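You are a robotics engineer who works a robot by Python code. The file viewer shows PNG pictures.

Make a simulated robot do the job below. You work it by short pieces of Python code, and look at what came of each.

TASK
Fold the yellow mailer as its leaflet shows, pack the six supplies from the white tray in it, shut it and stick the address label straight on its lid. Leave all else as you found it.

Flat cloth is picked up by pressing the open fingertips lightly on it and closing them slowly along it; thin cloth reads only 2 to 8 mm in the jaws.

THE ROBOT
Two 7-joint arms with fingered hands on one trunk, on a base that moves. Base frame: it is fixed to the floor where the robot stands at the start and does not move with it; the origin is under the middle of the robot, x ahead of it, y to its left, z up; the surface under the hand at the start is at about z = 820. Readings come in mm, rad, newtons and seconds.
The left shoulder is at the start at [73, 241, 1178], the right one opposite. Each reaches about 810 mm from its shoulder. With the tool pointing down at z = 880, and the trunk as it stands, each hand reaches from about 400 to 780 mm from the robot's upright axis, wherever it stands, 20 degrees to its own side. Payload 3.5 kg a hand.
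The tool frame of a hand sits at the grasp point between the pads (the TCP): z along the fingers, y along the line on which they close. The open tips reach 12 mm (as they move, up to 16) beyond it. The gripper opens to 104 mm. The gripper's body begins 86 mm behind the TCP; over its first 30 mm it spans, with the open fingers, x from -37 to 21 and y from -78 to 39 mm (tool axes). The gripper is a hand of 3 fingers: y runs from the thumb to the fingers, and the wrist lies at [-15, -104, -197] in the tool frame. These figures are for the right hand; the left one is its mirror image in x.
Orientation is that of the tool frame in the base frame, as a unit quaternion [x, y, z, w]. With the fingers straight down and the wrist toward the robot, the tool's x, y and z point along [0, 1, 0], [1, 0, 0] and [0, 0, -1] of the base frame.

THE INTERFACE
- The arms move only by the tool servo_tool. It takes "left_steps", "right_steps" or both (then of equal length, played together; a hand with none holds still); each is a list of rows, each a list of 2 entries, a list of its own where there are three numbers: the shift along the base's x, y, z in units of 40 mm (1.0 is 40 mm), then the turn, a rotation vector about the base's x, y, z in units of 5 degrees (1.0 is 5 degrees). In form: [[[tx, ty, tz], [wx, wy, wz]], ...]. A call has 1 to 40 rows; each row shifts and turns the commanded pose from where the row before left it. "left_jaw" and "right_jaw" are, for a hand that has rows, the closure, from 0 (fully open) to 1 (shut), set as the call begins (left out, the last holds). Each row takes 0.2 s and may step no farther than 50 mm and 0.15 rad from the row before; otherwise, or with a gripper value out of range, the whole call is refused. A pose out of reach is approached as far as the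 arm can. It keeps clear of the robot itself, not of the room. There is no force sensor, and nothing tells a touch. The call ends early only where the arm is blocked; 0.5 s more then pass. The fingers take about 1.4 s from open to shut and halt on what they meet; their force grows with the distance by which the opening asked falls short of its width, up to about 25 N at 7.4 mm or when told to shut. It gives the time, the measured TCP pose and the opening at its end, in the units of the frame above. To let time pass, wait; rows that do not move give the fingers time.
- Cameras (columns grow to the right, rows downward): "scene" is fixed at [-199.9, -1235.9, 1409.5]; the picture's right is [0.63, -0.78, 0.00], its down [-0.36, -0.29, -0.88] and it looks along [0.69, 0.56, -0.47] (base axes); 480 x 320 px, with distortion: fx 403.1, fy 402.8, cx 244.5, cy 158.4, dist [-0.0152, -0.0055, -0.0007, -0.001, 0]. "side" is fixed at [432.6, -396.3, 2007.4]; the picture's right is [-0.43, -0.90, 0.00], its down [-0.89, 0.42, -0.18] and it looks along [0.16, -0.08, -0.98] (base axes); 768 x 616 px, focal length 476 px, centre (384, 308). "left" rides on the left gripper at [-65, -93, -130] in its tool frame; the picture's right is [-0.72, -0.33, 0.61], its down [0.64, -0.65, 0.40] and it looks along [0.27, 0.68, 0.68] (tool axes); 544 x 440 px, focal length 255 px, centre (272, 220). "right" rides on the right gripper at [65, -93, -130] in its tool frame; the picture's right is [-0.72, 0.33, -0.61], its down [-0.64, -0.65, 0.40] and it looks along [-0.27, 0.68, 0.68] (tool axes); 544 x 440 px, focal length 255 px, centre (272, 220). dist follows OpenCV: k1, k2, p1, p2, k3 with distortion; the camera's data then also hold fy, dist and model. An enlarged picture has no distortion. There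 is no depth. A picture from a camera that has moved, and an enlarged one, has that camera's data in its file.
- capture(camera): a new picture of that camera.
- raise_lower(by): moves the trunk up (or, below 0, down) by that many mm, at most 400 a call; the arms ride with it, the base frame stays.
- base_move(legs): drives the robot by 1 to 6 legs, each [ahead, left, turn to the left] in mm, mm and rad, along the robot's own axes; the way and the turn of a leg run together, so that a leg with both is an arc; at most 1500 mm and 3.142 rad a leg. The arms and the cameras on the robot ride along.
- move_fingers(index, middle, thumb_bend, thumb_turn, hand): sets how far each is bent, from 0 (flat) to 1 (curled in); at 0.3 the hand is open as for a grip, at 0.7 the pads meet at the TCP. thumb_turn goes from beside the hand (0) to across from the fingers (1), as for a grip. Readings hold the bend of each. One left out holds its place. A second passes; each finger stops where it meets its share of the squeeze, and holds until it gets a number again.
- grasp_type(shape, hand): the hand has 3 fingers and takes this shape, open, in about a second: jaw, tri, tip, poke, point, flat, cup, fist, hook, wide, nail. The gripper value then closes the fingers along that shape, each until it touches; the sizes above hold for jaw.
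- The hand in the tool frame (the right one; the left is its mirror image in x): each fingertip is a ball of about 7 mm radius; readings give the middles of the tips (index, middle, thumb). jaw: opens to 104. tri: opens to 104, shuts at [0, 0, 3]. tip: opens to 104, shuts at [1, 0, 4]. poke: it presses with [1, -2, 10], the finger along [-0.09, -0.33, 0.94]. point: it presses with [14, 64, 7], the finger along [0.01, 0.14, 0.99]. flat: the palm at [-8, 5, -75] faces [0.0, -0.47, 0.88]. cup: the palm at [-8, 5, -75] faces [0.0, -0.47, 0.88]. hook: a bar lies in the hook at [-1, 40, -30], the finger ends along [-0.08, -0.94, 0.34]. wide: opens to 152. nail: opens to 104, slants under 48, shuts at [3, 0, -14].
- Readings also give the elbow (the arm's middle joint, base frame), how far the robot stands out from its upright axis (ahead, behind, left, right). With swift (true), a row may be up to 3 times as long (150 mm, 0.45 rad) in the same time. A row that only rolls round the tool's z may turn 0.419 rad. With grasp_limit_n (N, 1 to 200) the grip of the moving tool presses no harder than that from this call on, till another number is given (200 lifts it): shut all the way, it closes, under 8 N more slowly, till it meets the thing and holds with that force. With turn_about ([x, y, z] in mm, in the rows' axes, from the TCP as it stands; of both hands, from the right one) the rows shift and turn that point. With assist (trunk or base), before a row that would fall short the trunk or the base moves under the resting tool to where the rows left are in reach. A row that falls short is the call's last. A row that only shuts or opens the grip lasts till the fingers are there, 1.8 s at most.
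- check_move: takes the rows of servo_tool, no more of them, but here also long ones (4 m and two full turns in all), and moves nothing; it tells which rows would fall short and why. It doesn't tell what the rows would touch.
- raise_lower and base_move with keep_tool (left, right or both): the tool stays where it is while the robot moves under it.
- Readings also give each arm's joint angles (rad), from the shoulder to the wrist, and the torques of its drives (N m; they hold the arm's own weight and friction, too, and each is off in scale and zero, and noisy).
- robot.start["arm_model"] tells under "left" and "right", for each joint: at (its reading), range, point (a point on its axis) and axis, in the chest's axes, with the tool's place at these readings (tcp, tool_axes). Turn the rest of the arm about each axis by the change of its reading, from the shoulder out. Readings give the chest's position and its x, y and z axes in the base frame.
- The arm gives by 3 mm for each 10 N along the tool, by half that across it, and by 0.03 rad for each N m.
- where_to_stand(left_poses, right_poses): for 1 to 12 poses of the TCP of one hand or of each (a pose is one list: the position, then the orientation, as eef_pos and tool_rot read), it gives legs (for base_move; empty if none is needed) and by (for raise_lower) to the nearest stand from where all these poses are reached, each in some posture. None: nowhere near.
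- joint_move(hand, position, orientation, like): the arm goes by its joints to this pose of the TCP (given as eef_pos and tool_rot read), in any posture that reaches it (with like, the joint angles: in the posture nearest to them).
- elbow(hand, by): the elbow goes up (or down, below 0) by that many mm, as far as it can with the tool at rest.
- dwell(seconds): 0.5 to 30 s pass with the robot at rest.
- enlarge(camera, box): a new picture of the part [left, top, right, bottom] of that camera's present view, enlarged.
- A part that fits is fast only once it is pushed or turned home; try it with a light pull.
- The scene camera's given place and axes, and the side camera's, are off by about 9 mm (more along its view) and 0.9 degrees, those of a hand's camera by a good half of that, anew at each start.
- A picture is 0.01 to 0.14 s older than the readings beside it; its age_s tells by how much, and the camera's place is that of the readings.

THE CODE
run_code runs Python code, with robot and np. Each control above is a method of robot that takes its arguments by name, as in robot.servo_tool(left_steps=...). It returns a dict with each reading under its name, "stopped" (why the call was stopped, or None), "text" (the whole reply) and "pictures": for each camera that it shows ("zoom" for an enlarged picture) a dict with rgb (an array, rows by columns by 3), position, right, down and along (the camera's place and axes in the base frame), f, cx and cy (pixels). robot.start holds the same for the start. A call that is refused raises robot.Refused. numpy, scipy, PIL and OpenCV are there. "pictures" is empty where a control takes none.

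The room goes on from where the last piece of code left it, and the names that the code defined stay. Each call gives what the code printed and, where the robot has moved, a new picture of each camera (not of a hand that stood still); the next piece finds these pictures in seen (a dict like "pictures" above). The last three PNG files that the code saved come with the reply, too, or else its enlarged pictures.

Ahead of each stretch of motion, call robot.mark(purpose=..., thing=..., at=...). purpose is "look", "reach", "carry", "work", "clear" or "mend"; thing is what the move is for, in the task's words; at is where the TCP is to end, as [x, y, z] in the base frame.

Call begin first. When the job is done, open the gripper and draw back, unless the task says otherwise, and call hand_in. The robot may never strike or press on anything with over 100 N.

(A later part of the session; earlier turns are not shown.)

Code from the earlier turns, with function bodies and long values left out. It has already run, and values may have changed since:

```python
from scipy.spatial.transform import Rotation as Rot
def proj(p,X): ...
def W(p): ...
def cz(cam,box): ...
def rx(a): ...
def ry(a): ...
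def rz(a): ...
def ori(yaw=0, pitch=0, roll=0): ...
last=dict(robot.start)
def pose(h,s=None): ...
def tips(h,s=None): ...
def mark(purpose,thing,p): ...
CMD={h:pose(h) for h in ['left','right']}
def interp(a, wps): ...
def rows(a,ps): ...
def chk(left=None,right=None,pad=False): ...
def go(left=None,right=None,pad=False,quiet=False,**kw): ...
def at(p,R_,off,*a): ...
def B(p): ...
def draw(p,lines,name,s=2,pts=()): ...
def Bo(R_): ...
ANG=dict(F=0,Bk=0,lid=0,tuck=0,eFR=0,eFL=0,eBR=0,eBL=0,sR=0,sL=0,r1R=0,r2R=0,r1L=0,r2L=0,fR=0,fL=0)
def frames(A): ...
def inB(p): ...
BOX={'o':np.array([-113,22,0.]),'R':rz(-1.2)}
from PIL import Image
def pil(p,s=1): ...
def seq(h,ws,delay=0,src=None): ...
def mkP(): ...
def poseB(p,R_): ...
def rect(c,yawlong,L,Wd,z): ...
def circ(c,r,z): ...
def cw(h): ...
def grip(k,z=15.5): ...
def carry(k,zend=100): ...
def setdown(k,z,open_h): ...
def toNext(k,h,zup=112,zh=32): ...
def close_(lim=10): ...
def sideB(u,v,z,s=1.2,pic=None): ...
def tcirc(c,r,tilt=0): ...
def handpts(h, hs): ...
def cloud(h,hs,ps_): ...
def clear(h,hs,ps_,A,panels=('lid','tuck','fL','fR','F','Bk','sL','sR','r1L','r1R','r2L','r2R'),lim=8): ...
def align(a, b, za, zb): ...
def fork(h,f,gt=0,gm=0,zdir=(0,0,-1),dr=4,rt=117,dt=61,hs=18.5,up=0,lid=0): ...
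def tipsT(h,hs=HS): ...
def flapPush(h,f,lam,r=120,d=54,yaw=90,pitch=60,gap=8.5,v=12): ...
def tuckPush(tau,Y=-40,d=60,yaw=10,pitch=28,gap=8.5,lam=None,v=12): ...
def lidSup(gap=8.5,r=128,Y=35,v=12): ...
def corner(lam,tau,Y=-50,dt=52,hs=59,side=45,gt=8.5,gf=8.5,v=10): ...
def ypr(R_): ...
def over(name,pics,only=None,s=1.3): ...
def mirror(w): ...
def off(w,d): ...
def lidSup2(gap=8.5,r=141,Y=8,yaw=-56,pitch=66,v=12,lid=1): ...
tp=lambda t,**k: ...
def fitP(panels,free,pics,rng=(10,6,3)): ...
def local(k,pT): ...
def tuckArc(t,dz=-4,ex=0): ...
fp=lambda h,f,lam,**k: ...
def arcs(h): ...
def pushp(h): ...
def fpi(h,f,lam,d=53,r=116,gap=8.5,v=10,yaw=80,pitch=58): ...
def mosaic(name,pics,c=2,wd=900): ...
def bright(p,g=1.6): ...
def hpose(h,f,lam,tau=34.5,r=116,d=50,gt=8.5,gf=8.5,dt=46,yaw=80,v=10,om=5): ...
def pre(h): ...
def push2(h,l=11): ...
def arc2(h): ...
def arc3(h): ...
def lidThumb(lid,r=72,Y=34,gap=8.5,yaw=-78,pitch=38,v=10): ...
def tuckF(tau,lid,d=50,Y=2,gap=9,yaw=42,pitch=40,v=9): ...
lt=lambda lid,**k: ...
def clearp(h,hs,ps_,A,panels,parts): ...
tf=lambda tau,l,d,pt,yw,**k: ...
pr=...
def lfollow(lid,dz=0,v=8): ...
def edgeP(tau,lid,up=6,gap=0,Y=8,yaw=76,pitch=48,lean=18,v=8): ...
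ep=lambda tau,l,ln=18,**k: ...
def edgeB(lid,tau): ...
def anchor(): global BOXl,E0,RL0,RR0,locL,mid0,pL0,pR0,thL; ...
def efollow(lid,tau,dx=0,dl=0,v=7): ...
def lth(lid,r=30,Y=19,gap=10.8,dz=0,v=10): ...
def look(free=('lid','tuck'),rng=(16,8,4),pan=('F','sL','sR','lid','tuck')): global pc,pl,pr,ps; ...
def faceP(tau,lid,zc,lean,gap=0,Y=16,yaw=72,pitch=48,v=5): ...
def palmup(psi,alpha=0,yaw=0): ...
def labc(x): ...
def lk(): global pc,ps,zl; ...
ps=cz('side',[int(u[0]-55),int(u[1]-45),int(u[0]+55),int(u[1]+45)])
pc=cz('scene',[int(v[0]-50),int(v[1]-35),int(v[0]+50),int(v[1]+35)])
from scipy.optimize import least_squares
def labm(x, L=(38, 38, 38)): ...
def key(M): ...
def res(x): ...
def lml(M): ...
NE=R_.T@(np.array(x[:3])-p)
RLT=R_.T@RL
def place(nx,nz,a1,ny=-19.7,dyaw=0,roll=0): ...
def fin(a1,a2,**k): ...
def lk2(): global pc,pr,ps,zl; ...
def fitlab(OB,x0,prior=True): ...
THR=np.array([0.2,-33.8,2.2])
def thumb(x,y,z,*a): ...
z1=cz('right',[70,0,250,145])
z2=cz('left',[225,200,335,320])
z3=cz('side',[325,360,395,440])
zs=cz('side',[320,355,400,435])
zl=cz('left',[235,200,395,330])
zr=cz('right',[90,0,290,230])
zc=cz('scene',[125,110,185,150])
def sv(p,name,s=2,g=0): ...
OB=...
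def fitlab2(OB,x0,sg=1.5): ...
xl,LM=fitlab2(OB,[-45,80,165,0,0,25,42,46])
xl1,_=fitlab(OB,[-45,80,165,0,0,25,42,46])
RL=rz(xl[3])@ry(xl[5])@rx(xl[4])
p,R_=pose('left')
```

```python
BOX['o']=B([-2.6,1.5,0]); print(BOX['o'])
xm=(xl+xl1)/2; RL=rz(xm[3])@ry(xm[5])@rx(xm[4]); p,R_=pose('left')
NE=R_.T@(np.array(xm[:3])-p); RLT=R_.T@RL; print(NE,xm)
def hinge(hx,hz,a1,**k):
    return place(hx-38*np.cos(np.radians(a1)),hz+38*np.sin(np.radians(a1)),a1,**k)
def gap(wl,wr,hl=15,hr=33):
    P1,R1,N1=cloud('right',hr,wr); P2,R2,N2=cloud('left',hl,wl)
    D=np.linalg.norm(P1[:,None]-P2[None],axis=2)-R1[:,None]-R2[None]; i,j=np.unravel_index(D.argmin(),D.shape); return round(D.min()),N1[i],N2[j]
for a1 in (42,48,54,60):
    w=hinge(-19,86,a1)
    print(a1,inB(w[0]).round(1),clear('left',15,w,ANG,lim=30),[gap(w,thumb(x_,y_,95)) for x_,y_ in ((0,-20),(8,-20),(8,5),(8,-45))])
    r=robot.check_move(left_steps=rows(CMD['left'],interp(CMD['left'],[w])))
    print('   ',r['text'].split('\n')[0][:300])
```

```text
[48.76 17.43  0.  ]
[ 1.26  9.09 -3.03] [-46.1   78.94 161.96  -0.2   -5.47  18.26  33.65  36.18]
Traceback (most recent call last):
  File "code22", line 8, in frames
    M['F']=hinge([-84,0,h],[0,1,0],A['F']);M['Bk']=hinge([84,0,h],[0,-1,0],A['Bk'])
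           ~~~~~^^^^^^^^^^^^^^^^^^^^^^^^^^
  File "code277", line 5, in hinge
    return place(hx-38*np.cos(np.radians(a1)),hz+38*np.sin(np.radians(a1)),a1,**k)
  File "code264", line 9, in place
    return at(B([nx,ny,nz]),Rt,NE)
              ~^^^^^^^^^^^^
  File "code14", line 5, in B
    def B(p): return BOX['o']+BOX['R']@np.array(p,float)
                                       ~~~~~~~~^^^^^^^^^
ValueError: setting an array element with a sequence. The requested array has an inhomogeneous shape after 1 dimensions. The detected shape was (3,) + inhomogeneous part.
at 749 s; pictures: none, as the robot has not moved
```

```python
hpl=hinge
import linecache
src=''.join(linecache.getlines('code22')); i=src.find('def hinge'); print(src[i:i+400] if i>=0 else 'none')
def hinge(p,ax,deg):
    M=np.eye(4); R_=Rot.from_rotvec(np.radians(deg)*np.array(ax,float)/np.linalg.norm(ax)).as_matrix(); M[:3,:3]=R_; M[:3,3]=np.array(p,float)-R_@np.array(p,float); return M
print(frames(ANG)['lid'].round(2))
for a1 in (42,48,54,60):
    w=hpl(-19,86,a1)
    print(a1,inB(w[0]).round(1),clear('left',15,w,ANG,lim=30),[gap(w,thumb(x_,y_,95)) for x_,y_ in ((0,-20),(8,-20),(8,5),(8,-45))])
    r=robot.check_move(left_steps=rows(CMD['left'],interp(CMD['left'],[w])))
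    print('   ',r['text'].split('\n')[0][:300])
```

```text
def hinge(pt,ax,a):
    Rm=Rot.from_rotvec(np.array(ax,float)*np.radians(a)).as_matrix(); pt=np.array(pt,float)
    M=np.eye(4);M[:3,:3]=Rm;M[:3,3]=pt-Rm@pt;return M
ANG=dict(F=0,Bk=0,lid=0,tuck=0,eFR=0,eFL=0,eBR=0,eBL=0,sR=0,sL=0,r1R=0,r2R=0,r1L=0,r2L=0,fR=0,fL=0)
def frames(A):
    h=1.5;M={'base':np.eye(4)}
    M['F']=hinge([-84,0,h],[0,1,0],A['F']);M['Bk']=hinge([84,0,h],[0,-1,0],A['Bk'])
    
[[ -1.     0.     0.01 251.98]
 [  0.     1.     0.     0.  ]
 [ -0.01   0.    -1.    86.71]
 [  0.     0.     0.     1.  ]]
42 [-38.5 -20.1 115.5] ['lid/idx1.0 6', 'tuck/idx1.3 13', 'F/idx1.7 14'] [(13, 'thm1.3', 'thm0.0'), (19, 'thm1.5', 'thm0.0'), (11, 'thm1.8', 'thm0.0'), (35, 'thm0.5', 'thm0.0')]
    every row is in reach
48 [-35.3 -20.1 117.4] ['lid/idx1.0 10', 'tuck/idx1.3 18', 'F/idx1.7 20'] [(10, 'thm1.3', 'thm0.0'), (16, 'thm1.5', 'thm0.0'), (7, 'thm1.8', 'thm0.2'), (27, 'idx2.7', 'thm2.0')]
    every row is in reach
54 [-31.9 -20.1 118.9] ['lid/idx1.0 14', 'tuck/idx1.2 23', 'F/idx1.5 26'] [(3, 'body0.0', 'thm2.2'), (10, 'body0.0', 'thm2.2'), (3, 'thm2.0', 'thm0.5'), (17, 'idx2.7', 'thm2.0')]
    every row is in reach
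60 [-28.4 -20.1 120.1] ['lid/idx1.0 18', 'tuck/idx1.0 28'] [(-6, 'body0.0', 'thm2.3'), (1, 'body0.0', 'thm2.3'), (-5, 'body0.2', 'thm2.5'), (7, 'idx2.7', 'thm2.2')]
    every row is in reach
at 749 s; pictures: scene, side
```

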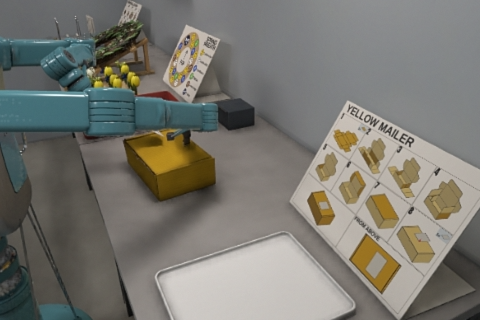

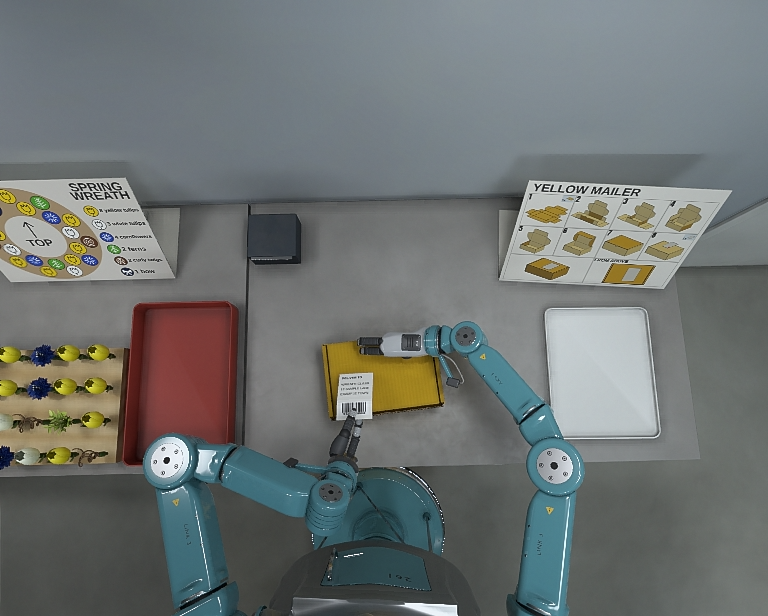

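```python
RP2=Bo(ori(80,30,14))
def thumb2(x,y,z,*a): return at(B([x,y,z]),RP2,THR,*a)
w=hpl(-19,86,46)
print([gap(w,thumb2(x_,y_,95)) for x_,y_ in ((-4,-20),(8,-20),(8,5),(8,-45))],[clear('right',33,thumb2(x_,y_,95),ANG,lim=20) for x_,y_ in ((0,-20),(45,5))])
kw=dict(ny=-18.6,dyaw=0)
lws=[place(-62,168,22,ny=30,dyaw=-2.5)+(18,),place(-35,166,25,**kw)+(18,),place(-33,155,25,**kw)+(8,),place(-43,140,25,**kw)+(9,),place(-48,126,25,**kw)+(7,)]
rws=[thumb(50,-21,110,12),thumb2(62,-32,138,16)]
L=seq('left',lws,delay=1)
print(min(gap(a[:2],b[:2])[0] for a,b in zip(L,(seq('right',rws)+[rws[-1]]*30))))
if chk(left=L,right=rws,pad=True):
    mark('mend','address label',lws[-1][0])
    go(left=L,right=rws,pad=True)
    lk2()
```

```text
[(13, 'thm1.2', 'thm0.0'), (22, 'thm1.2', 'thm0.0'), (16, 'thm1.7', 'thm0.0'), (34, 'thm0.2', 'thm0.0')] [['lid/thm0.0 4'], ['lid/thm0.0 3']]
70
16 rows: every row is in reach
left tcp [ 10.92  -6.42 130.9 ] err [ 0.84 -0.85 -1.55] rot [ 0.   -0.35 -0.14] w 15.5 elbow [-86.75 284.17 298.6 ] 
   tips [[8.7, -0.1, 116.6], [5.3, -17.3, 116.9], [19.4, -7.8, 144.1]] q [1.522, 0.166, -1.499, 1.876, -2.18, 1.634, 1.571]
right tcp [119.62  19.16 156.2 ] err [-0.85 -0.45  0.  ] rot [-0.09 -0.29  0.41] w 53.0 elbow [-114.82 -227.67  328.1 ] 
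   tips [[119.7, 49.8, 170.7], [135.1, 48.4, 165.7], [112.7, -7.6, 136.4]] q [1.669, 0.112, -2.004, 0.51, 0.031, 1.239, 1.682]
at 754 s; pictures: scene, right, left, side, a.png, b.png, c.png
```

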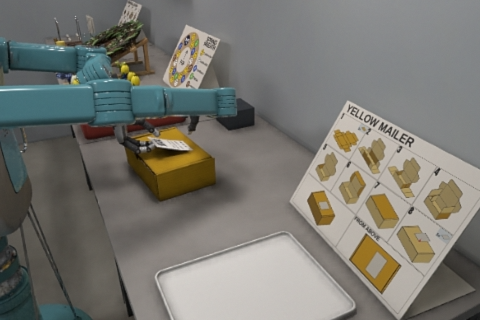

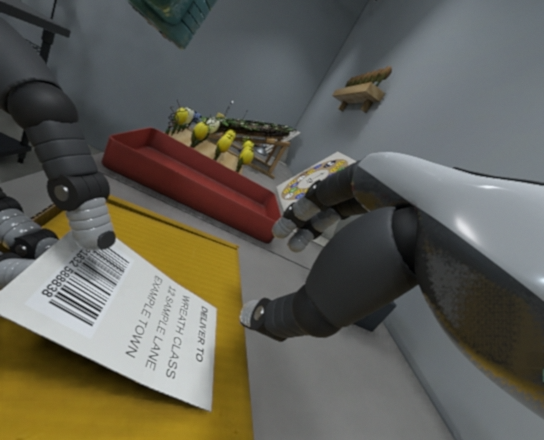

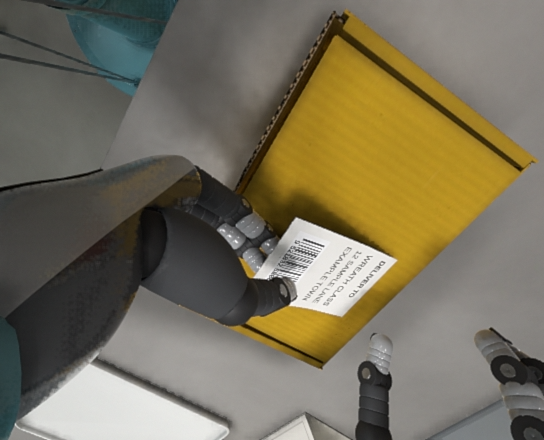

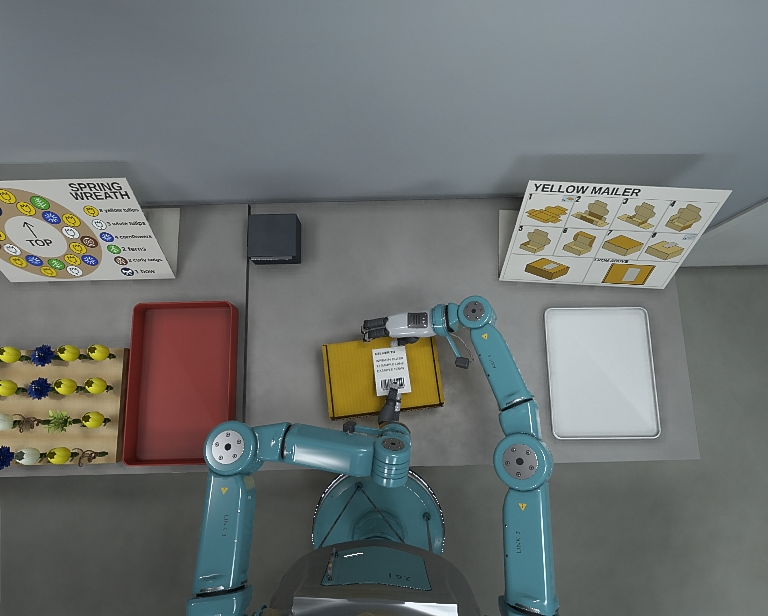

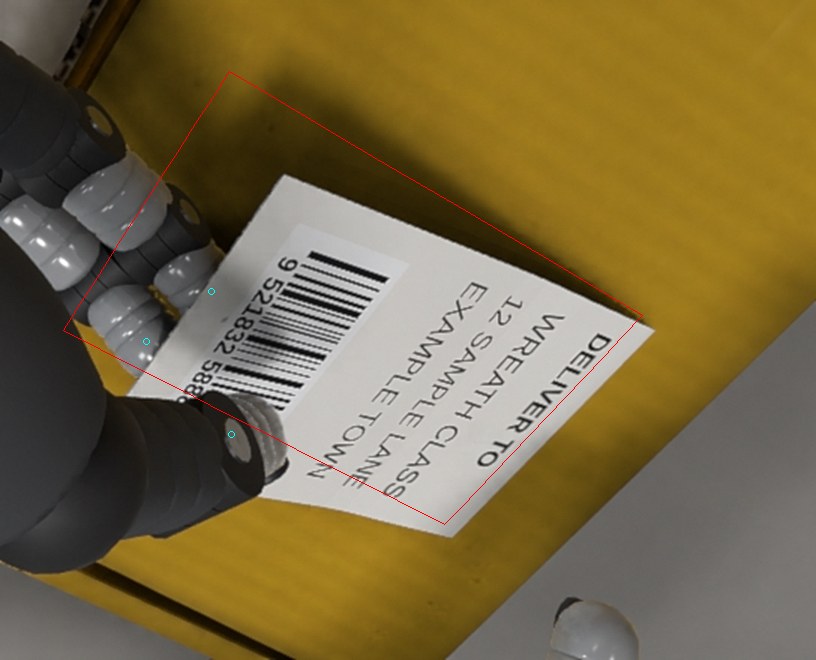

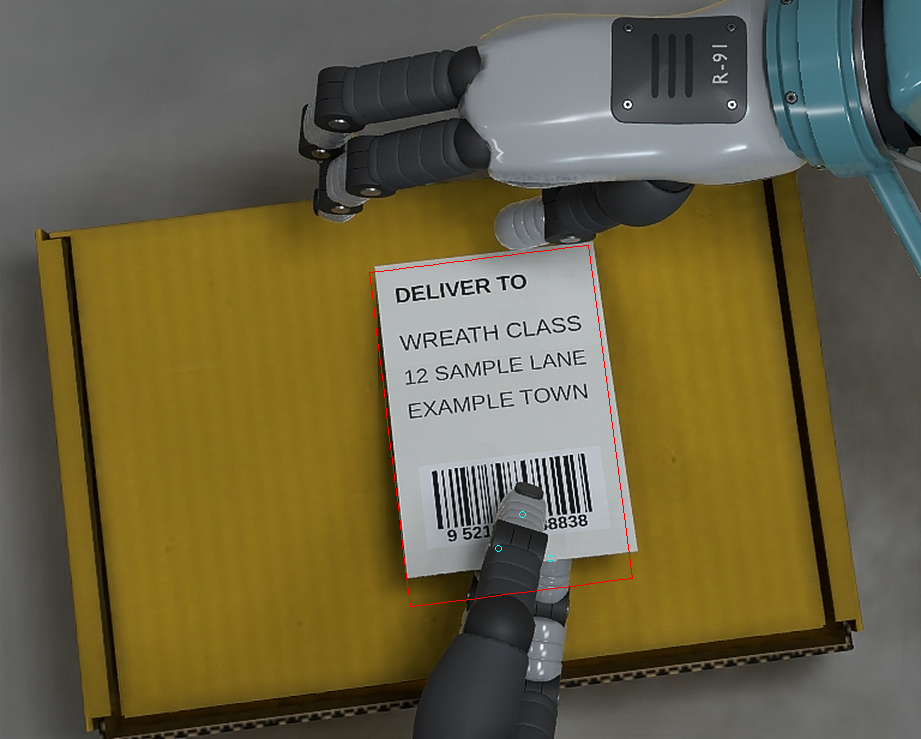

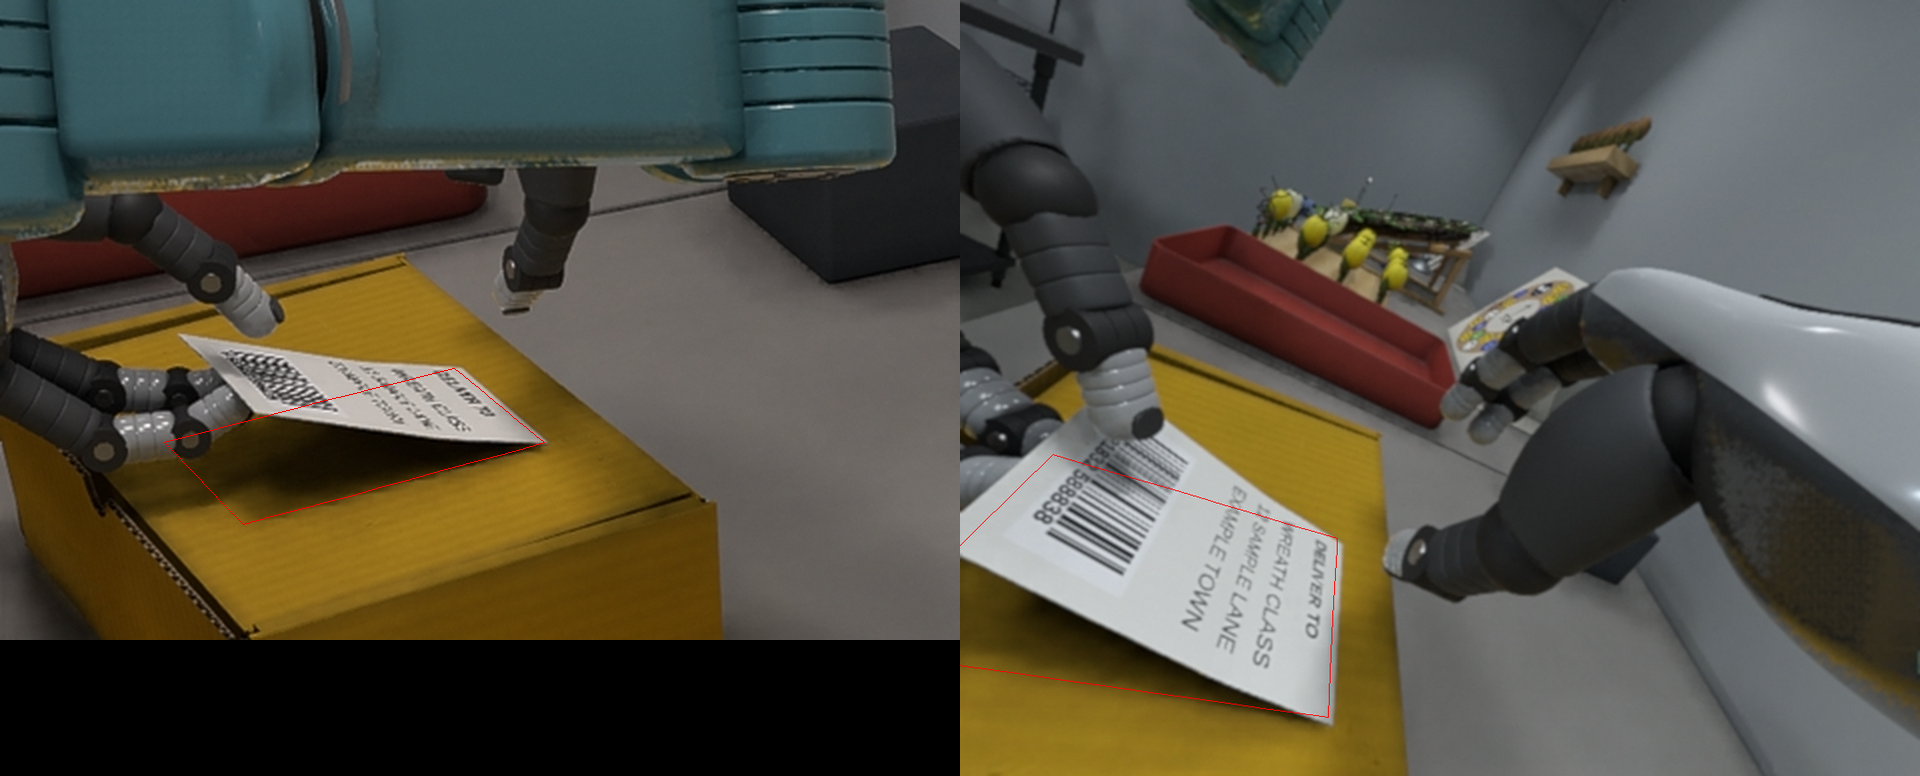

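```python
OB=[(zl,1.5,0.25,{'nl':(284,174),'fl':(655,329),'fr':(453,538)}),
    (ps,1.2,0.4,{'nl':(408,578),'nr':(638,551),'fl':(375,266),'fr':(594,242)}),
    (pc,2,0.8,{'fr':(548,441),'fl':(459,366),'nl':(179,335),'nr':(252,411)}),
    (pr,1.765,0.4,{'fr':(373,723),'fl':(384,543)})]
xa,LMa=fitlab2(OB,[3,-7,124,5.8,0,25,22,12]); xb,LMb=fitlab(OB,[3,-7,124,5.8,0,25,22,12],prior=False)
draw(pc,lml(LMb),'c.png',2); draw(zl,lml(LMb),'a.png',1.5)
z=cz('right',[0,220,260,430]); sv(z,'b.png',2)
```

```text
x [  3.1  -7.4 126.2   4.9  -0.3  31.4  13.3  16.3   1.6   0.3   0.3  -0.4   0.1   0.6   0.4   0.5] 
sd [0.64 0.67 1.02 0.14 0.22 1.7  4.63 5.5 ] 
res [ 0.2 -0.2 -0.2  0.2 -0.1 -0.  -0.4 -0.   0.   0.1  0.1  0.1  0.2 -0.2 -0.3 -0.1  0.3  0.1 -1.  -0.3  1.   0.3  0.1  0.1 -0.1 -0.1  0.3  0.1  0.1 -0.1  0.
  0.1  0.1  0.1 -0. ]
[[-47.5, 17.9, 126.0], [-48.5, -58.1, 126.4], [-15.1, 17.4, 106.2], [-16.1, -58.6, 106.6], [21.9, 16.8, 97.4], [20.9, -59.1, 97.8], [58.4, 16.3, 86.8], [57.4, -59.7, 87.1]]
yaw-box -0.9061007758977073 x [  3.5  -7.3 125.6   4.9  -0.2  24.   26.6  10. ] 
res [-1.  -0.5 -1.4  0.  -1.4 -0.4 -0.8 -0.1 -0.4  0.2 -0.2 -0.1 -0.1 -0.3  0.3 -0.3  1.  -0.4 -0.5 -0.6  1.3  0.2 -0.  -0.2 -0.3 -0.5]
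[[-47.0, 18.0, 125.5], [-48.1, -58.0, 125.7], [-12.3, 17.4, 110.1], [-13.4, -58.6, 110.3], [21.7, 16.9, 93.0], [20.5, -59.1, 93.2], [59.1, 16.3, 86.5], [58.0, -59.7, 86.7]]
b.png (1088, 880)
at 754 s; pictures: c.png, a.png, b.png
```

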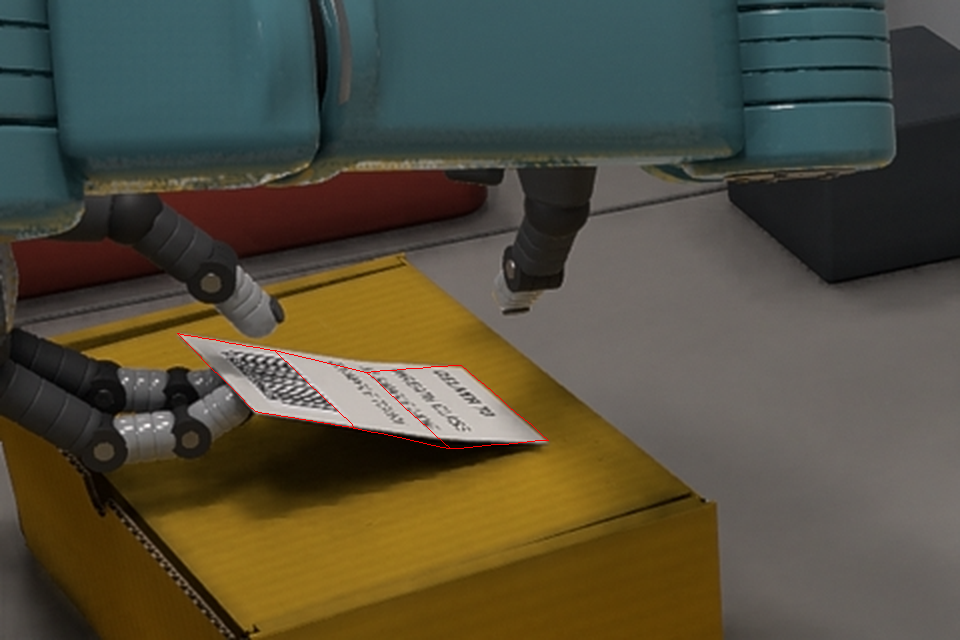

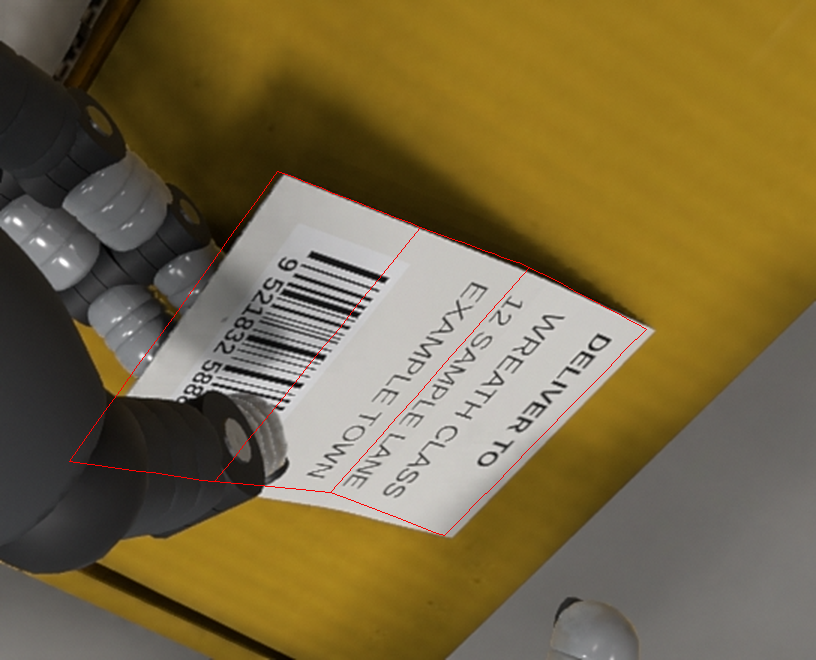

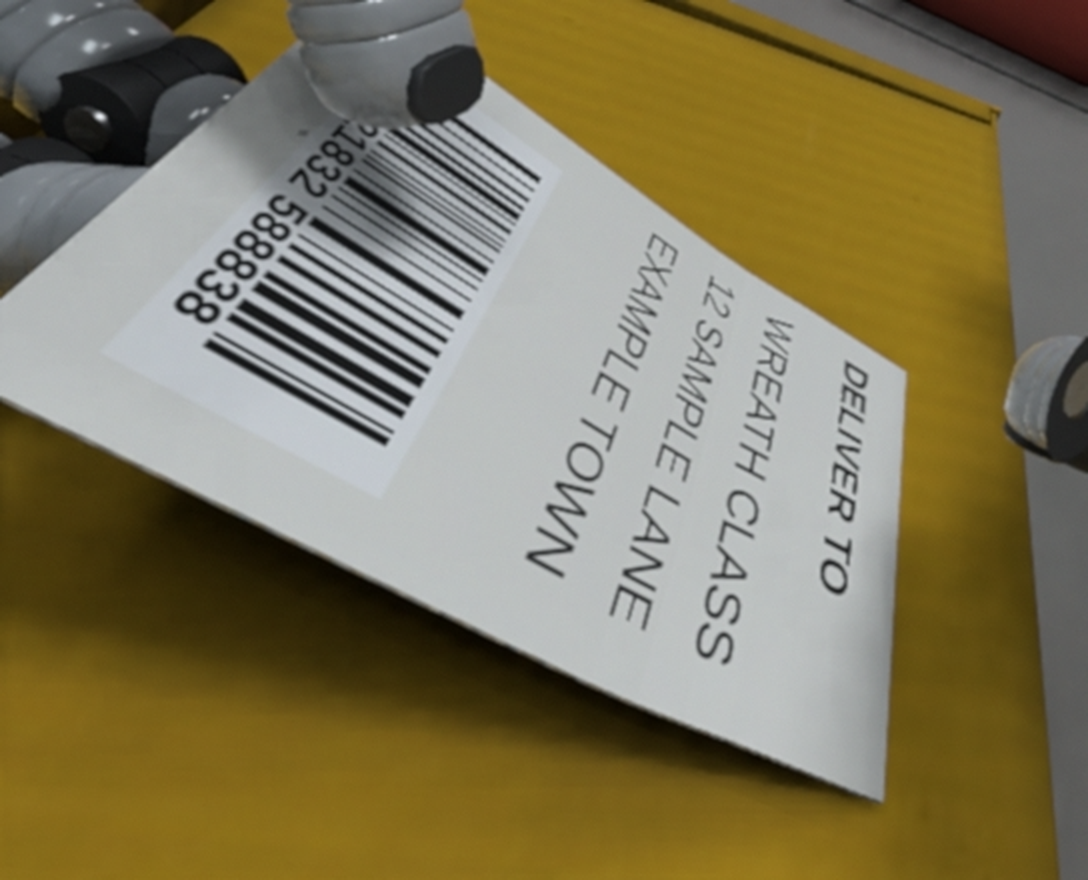

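```python
kw=dict(ny=-18.6,dyaw=0.9)
lws=[hpl(-16.5,98,35,**kw)+(6,4),hpl(-18.5,90.5,43,**kw)+(5,4),hpl(-19,87.3,46,**kw)+(3,4)]
rws=[thumb2(42,-21,112,8)]
print(clear('left',15,lws[-1],ANG,lim=30))
if chk(left=lws,right=rws):
    mark('carry','address label',lws[-1][0])
    go(left=lws,right=rws)
    lk2()
```

```text
['lid/idx1.0 10', 'tuck/idx1.3 17', 'F/idx1.7 19']
6 rows: every row is in reach
left tcp [ 14.67  -6.46 118.6 ] err [ 0.19 -1.49  0.52] rot [-0.19 -0.14  0.28] w 17.6 elbow [-89.08 282.77 288.2 ] 
   tips [[6.8, -0.9, 106.9], [4.7, -18.0, 108.0], [27.4, -7.1, 127.9]] q [1.48, 0.168, -1.347, 1.618, -1.845, 1.614, 1.354]
right tcp [ 98.17  27.61 129.3 ] err [-1.3  -0.92 -0.9 ] rot [-0.09 -0.29  0.41] w 53.0 elbow [-122.01 -253.82  324.2 ] 
   tips [[98.3, 58.2, 143.8], [113.7, 56.9, 138.8], [91.2, 0.8, 109.5]] q [1.665, 0.206, -2.0, 0.761, 0.021, 1.073, 1.642]
at 756 s; pictures: scene, right, left, side, a.png, b.png, c.png
```

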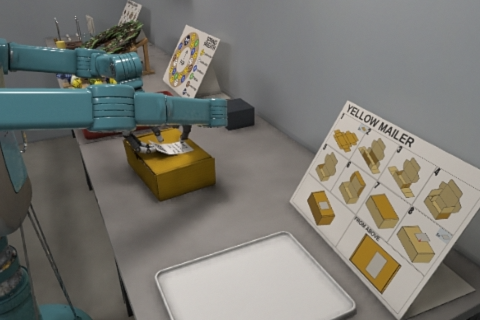

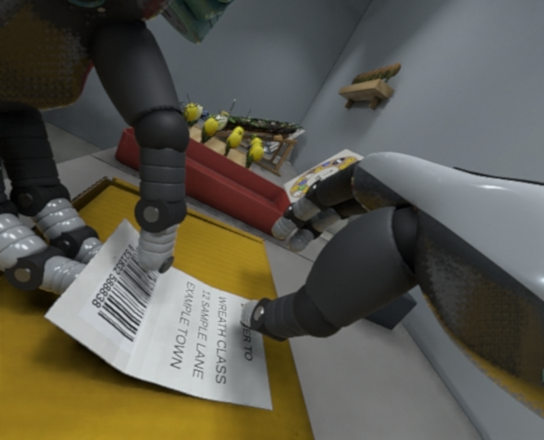

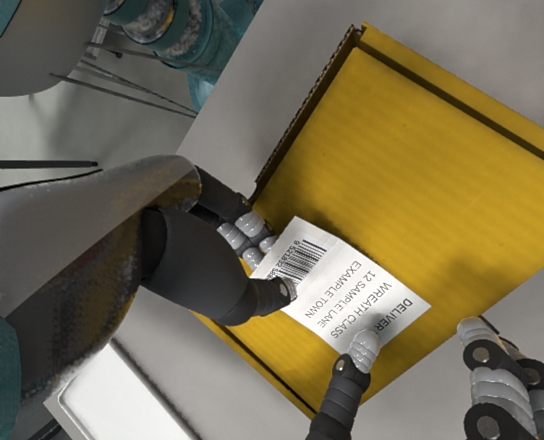

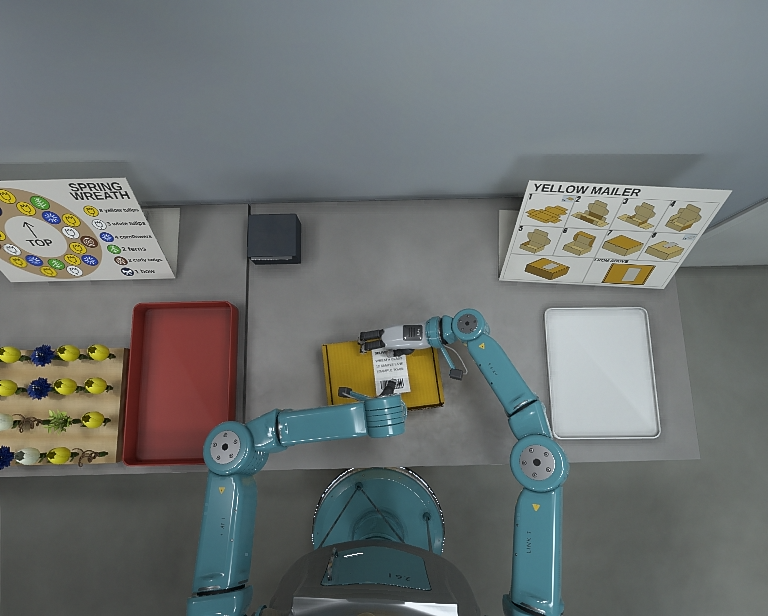

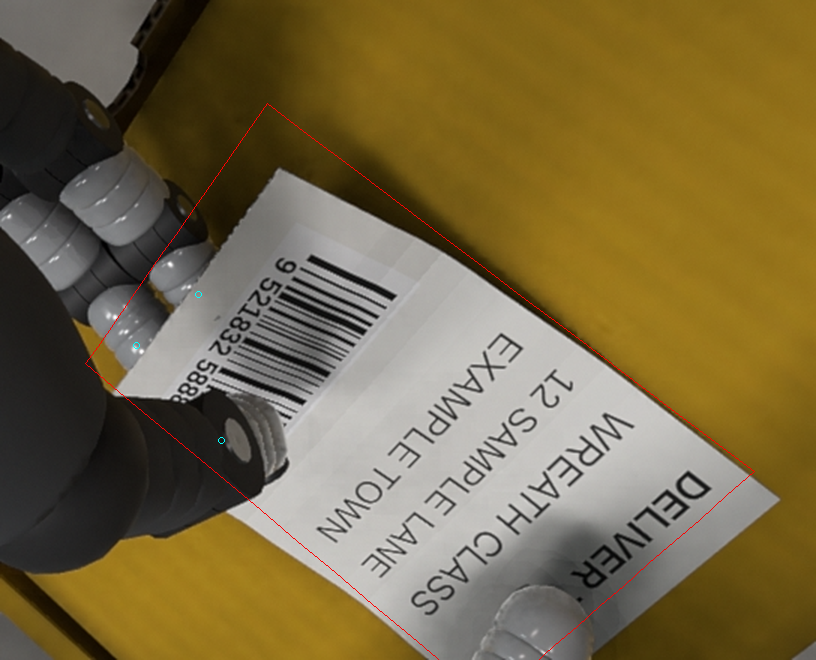

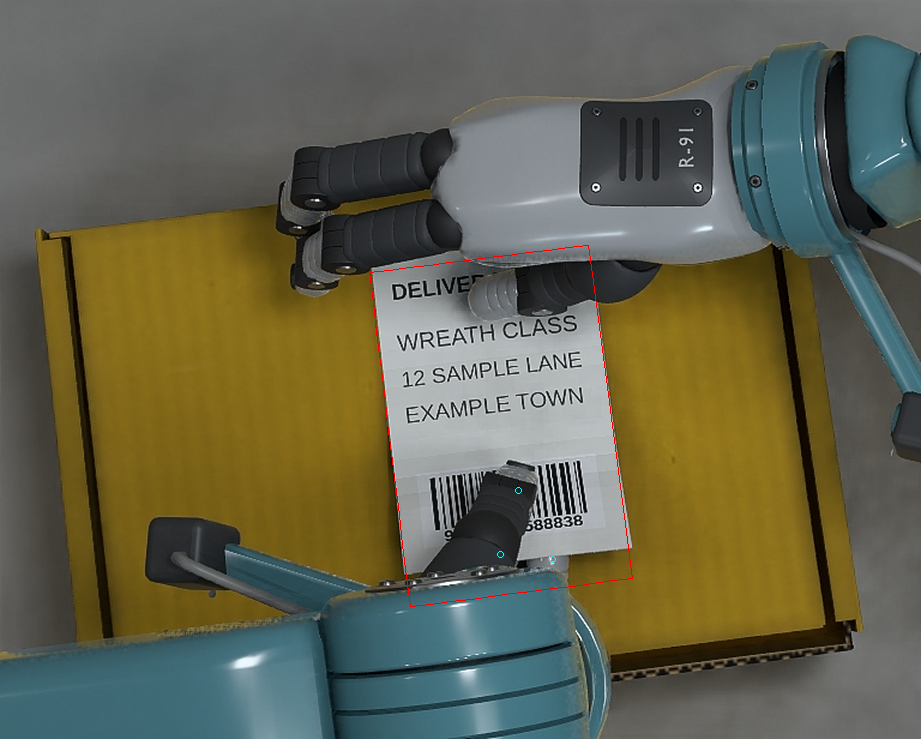

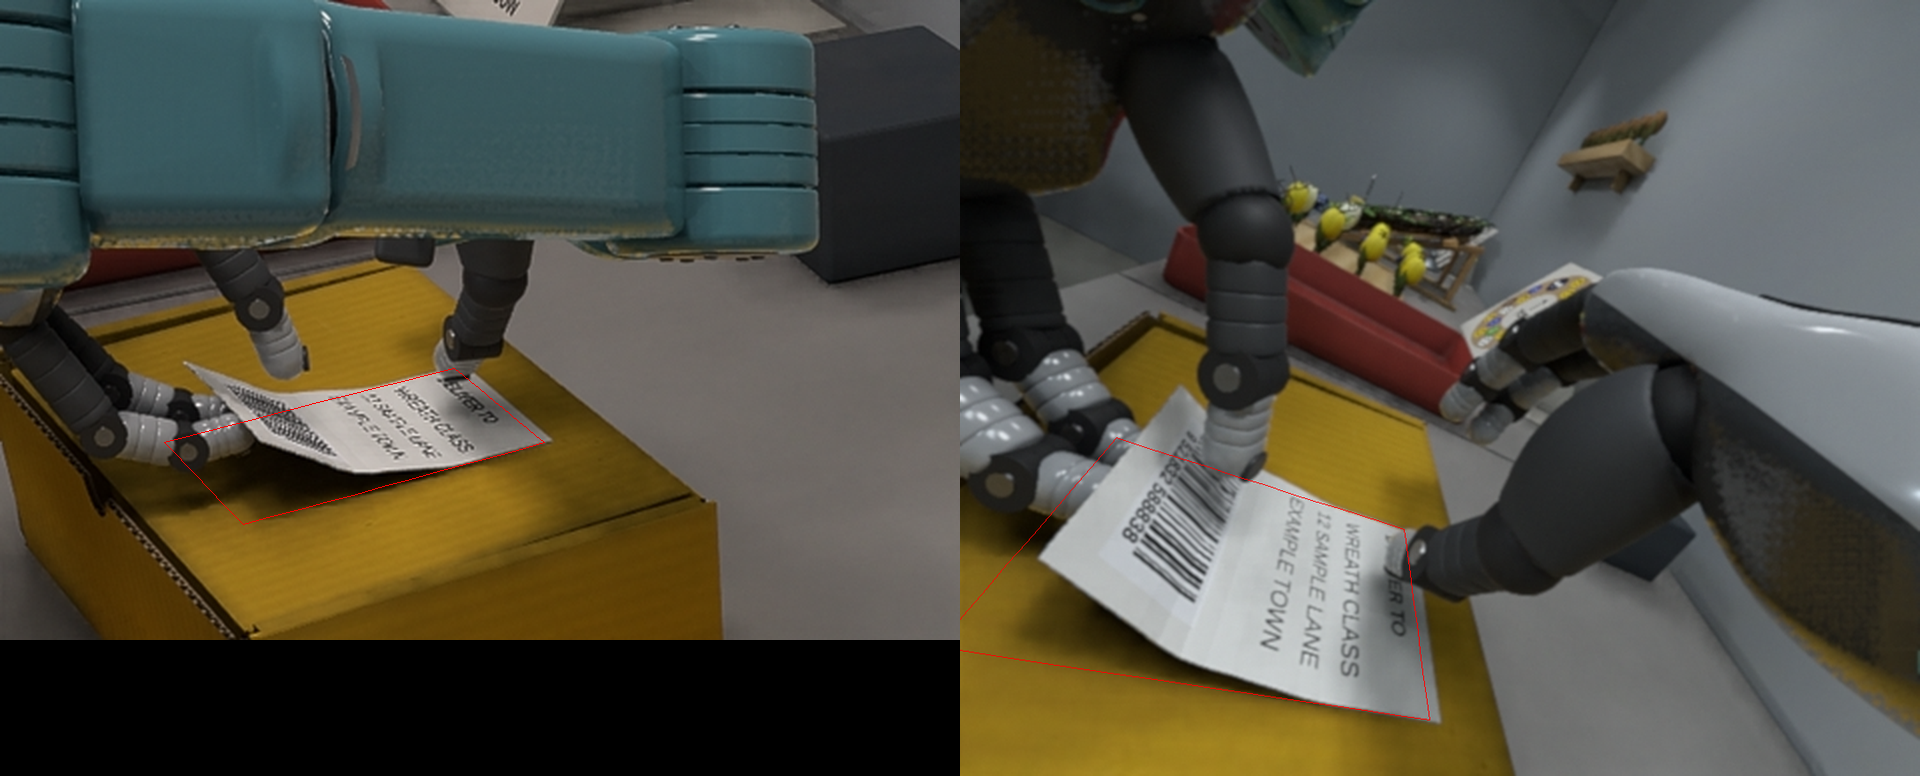

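```python
lws=[hpl(-20.5,84.5,46,**kw)+(3,4)]
rws=[thumb2(41,-20,99,13),thumb2(41,-20,84,5),thumb2(41,-20,84)]
mark('work','address label',rws[-1][0])
go(left=lws,right=rws,pad=True)
print(inB(tips('right')[2]),last['right_joint torques'])
def lk3():
    global zl,zr,zc,ps
    zr=cz('right',[20,200,320,440]); zl=cz('left',[240,190,460,380]); zc=cz('scene',[140,125,205,168]); ps=cz('side',[320,310,450,420])
    sv(zr,'a.png',2); sv(zl,'b.png',1.6); mosaic('c.png',[zc,ps],wd=960)
lk3()
```

```text
left tcp [ 12.01  -5.92 115.2 ] err [-0.98 -0.79 -0.08] rot [-0.22 -0.44  0.26] w 16.2 elbow [-90.04 284.64 286.2 ] 
   tips [[3.7, -1.6, 101.8], [2.1, -17.5, 104.5], [24.7, -6.6, 124.6]] q [1.477, 0.168, -1.353, 1.621, -1.852, 1.609, 1.358]
right tcp [ 98.8   26.47 112.  ] err [ 0.43 -2.96  9.8 ] rot [-0.34 -0.18  0.35] w 50.4 elbow [-122.23 -244.9   312.3 ] 
   tips [[99.0, 57.1, 126.4], [114.4, 55.7, 121.3], [92.0, 1.8, 94.4]] q [1.621, 0.18, -1.997, 0.7, 0.012, 1.091, 1.62]
[ 41.47 -19.97  94.36] [5.82, -0.51, -1.75, -0.07, -1.94, -1.2, -0.61]
a.png (1088, 880)
b.png (870, 704)
at 758 s; pictures: scene, right, side, a.png, b.png, c.png
```

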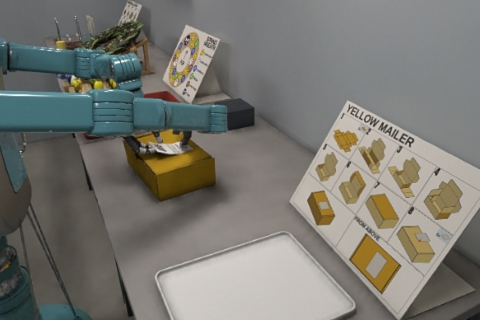

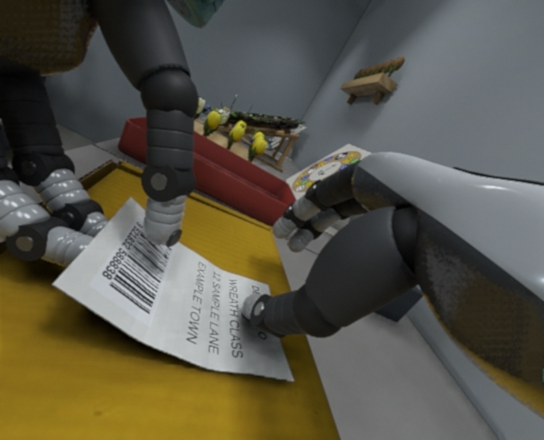

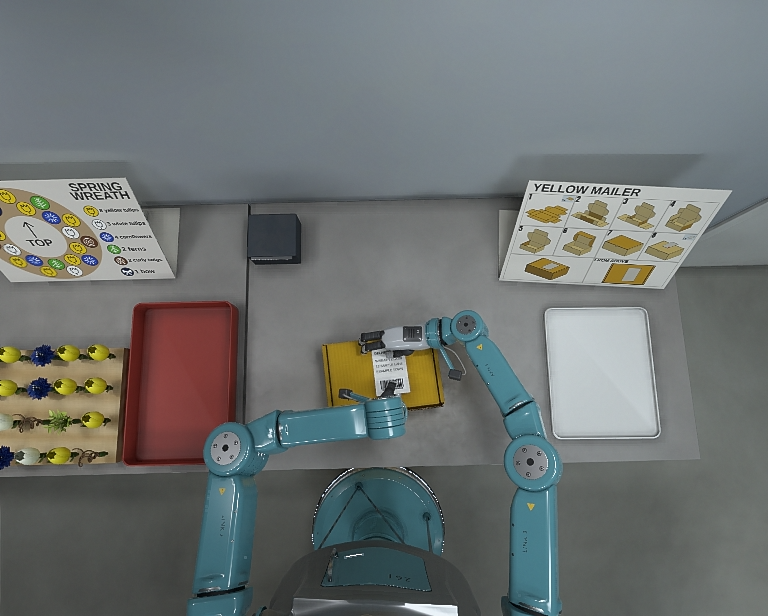

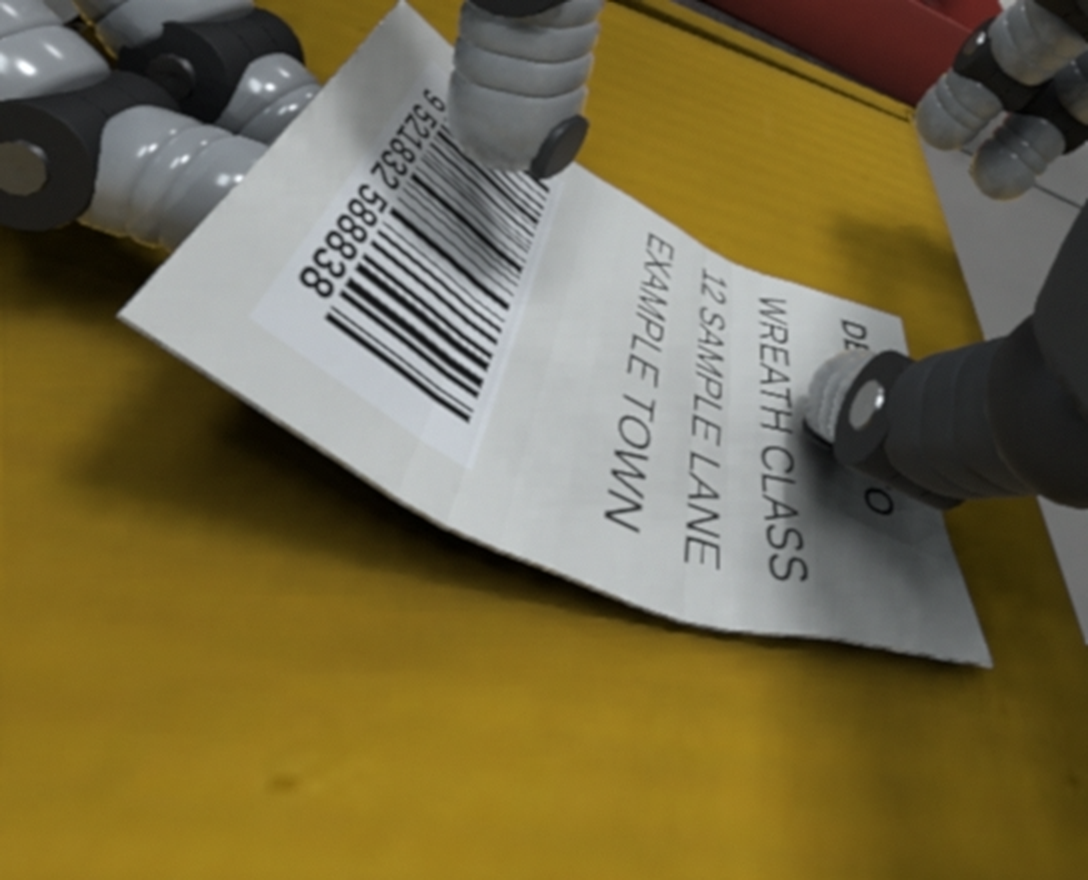

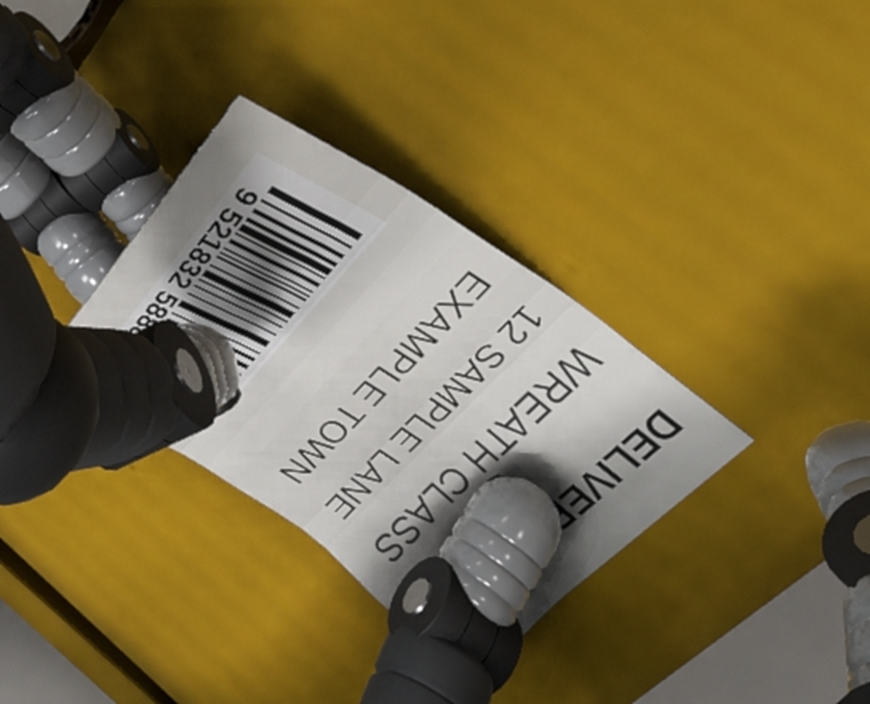

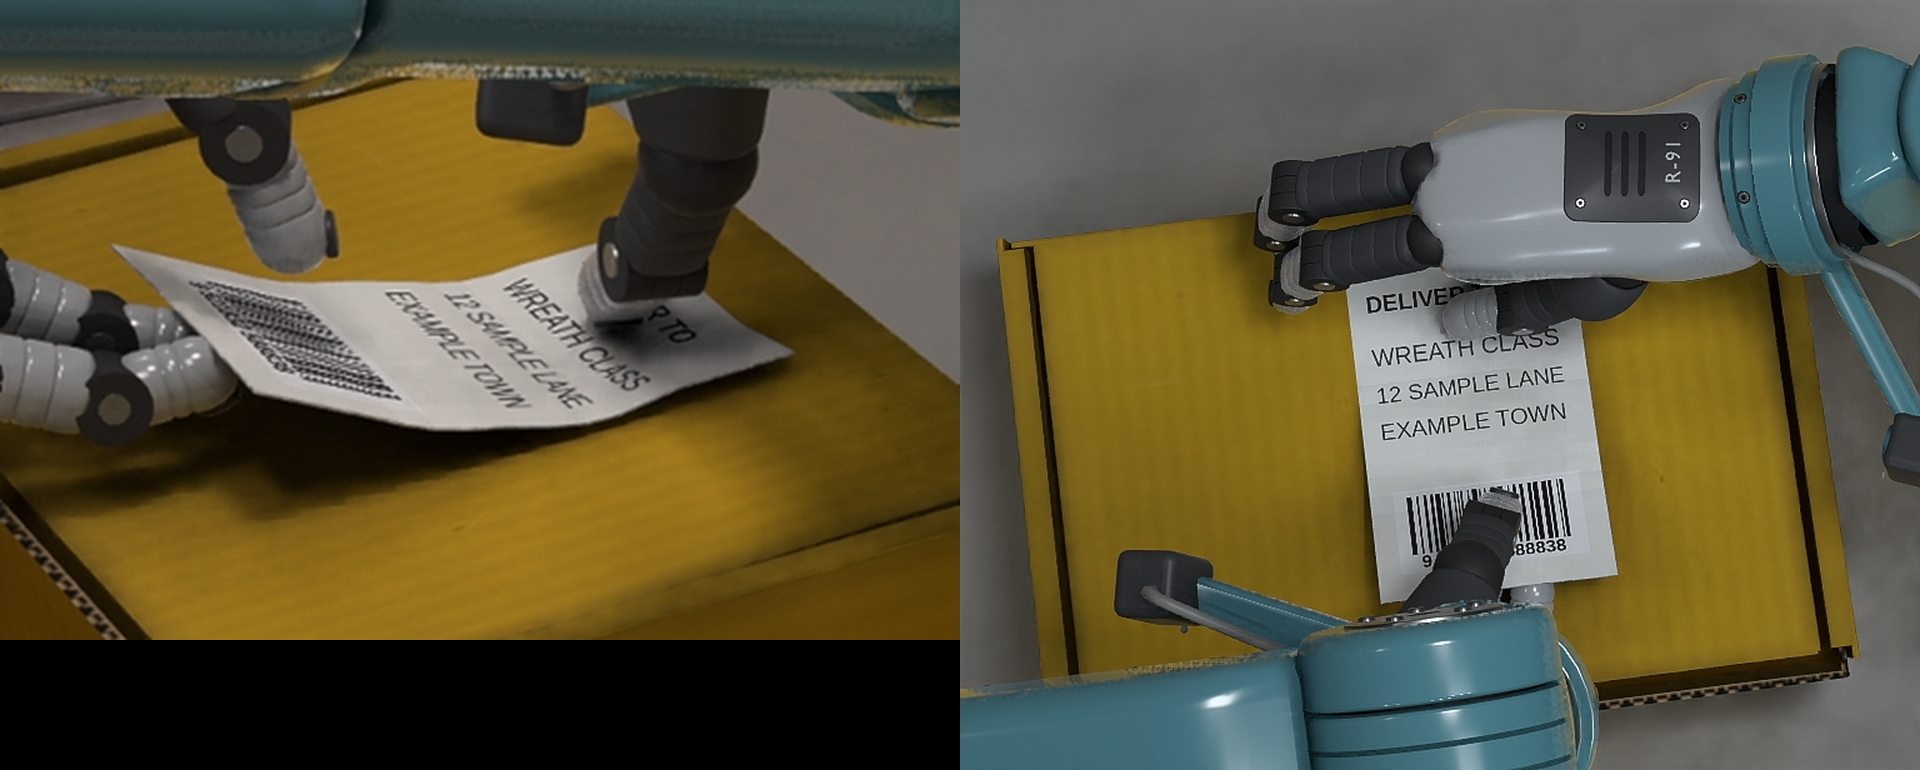

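```python
def dab(x0,y0,x,y,zp=84,f=thumb2):
    return [f(x0,y0,101,17),f(x0+(x-x0)*0.5,y0+(y-y0)*0.5,104,30),f(x,y,101,30),f(x,y,zp,8.5),f(x,y,zp)]
rws=dab(41,-20,45,4)+dab(45,4,45,-45)
mark('work','address label',rws[-1][0])
if chk(right=rws):
    go(right=rws)
    print(inB(tips('right')[2]),last['right_joint torques'])
    lk3()
```

```text
12 rows: every row is in reach
right tcp [104.7   0.8 110.2] err [-0.18 -4.16  8.  ] rot [-0.32 -0.29  0.31] w 48.8 elbow [-122.61 -247.93  310.5 ] 
   tips [[104.9, 31.5, 124.6], [120.3, 30.1, 119.6], [96.6, -21.8, 95.1]] q [1.616, 0.187, -2.025, 0.62, 0.04, 1.175, 1.595]
[ 43.58 -43.83  95.06] [6.21, -3.45, -0.85, 0.54, -1.33, -0.99, -0.46]
a.png (1088, 880)
b.png (870, 704)
at 761 s; pictures: scene, right, side, a.png, b.png, c.png
```

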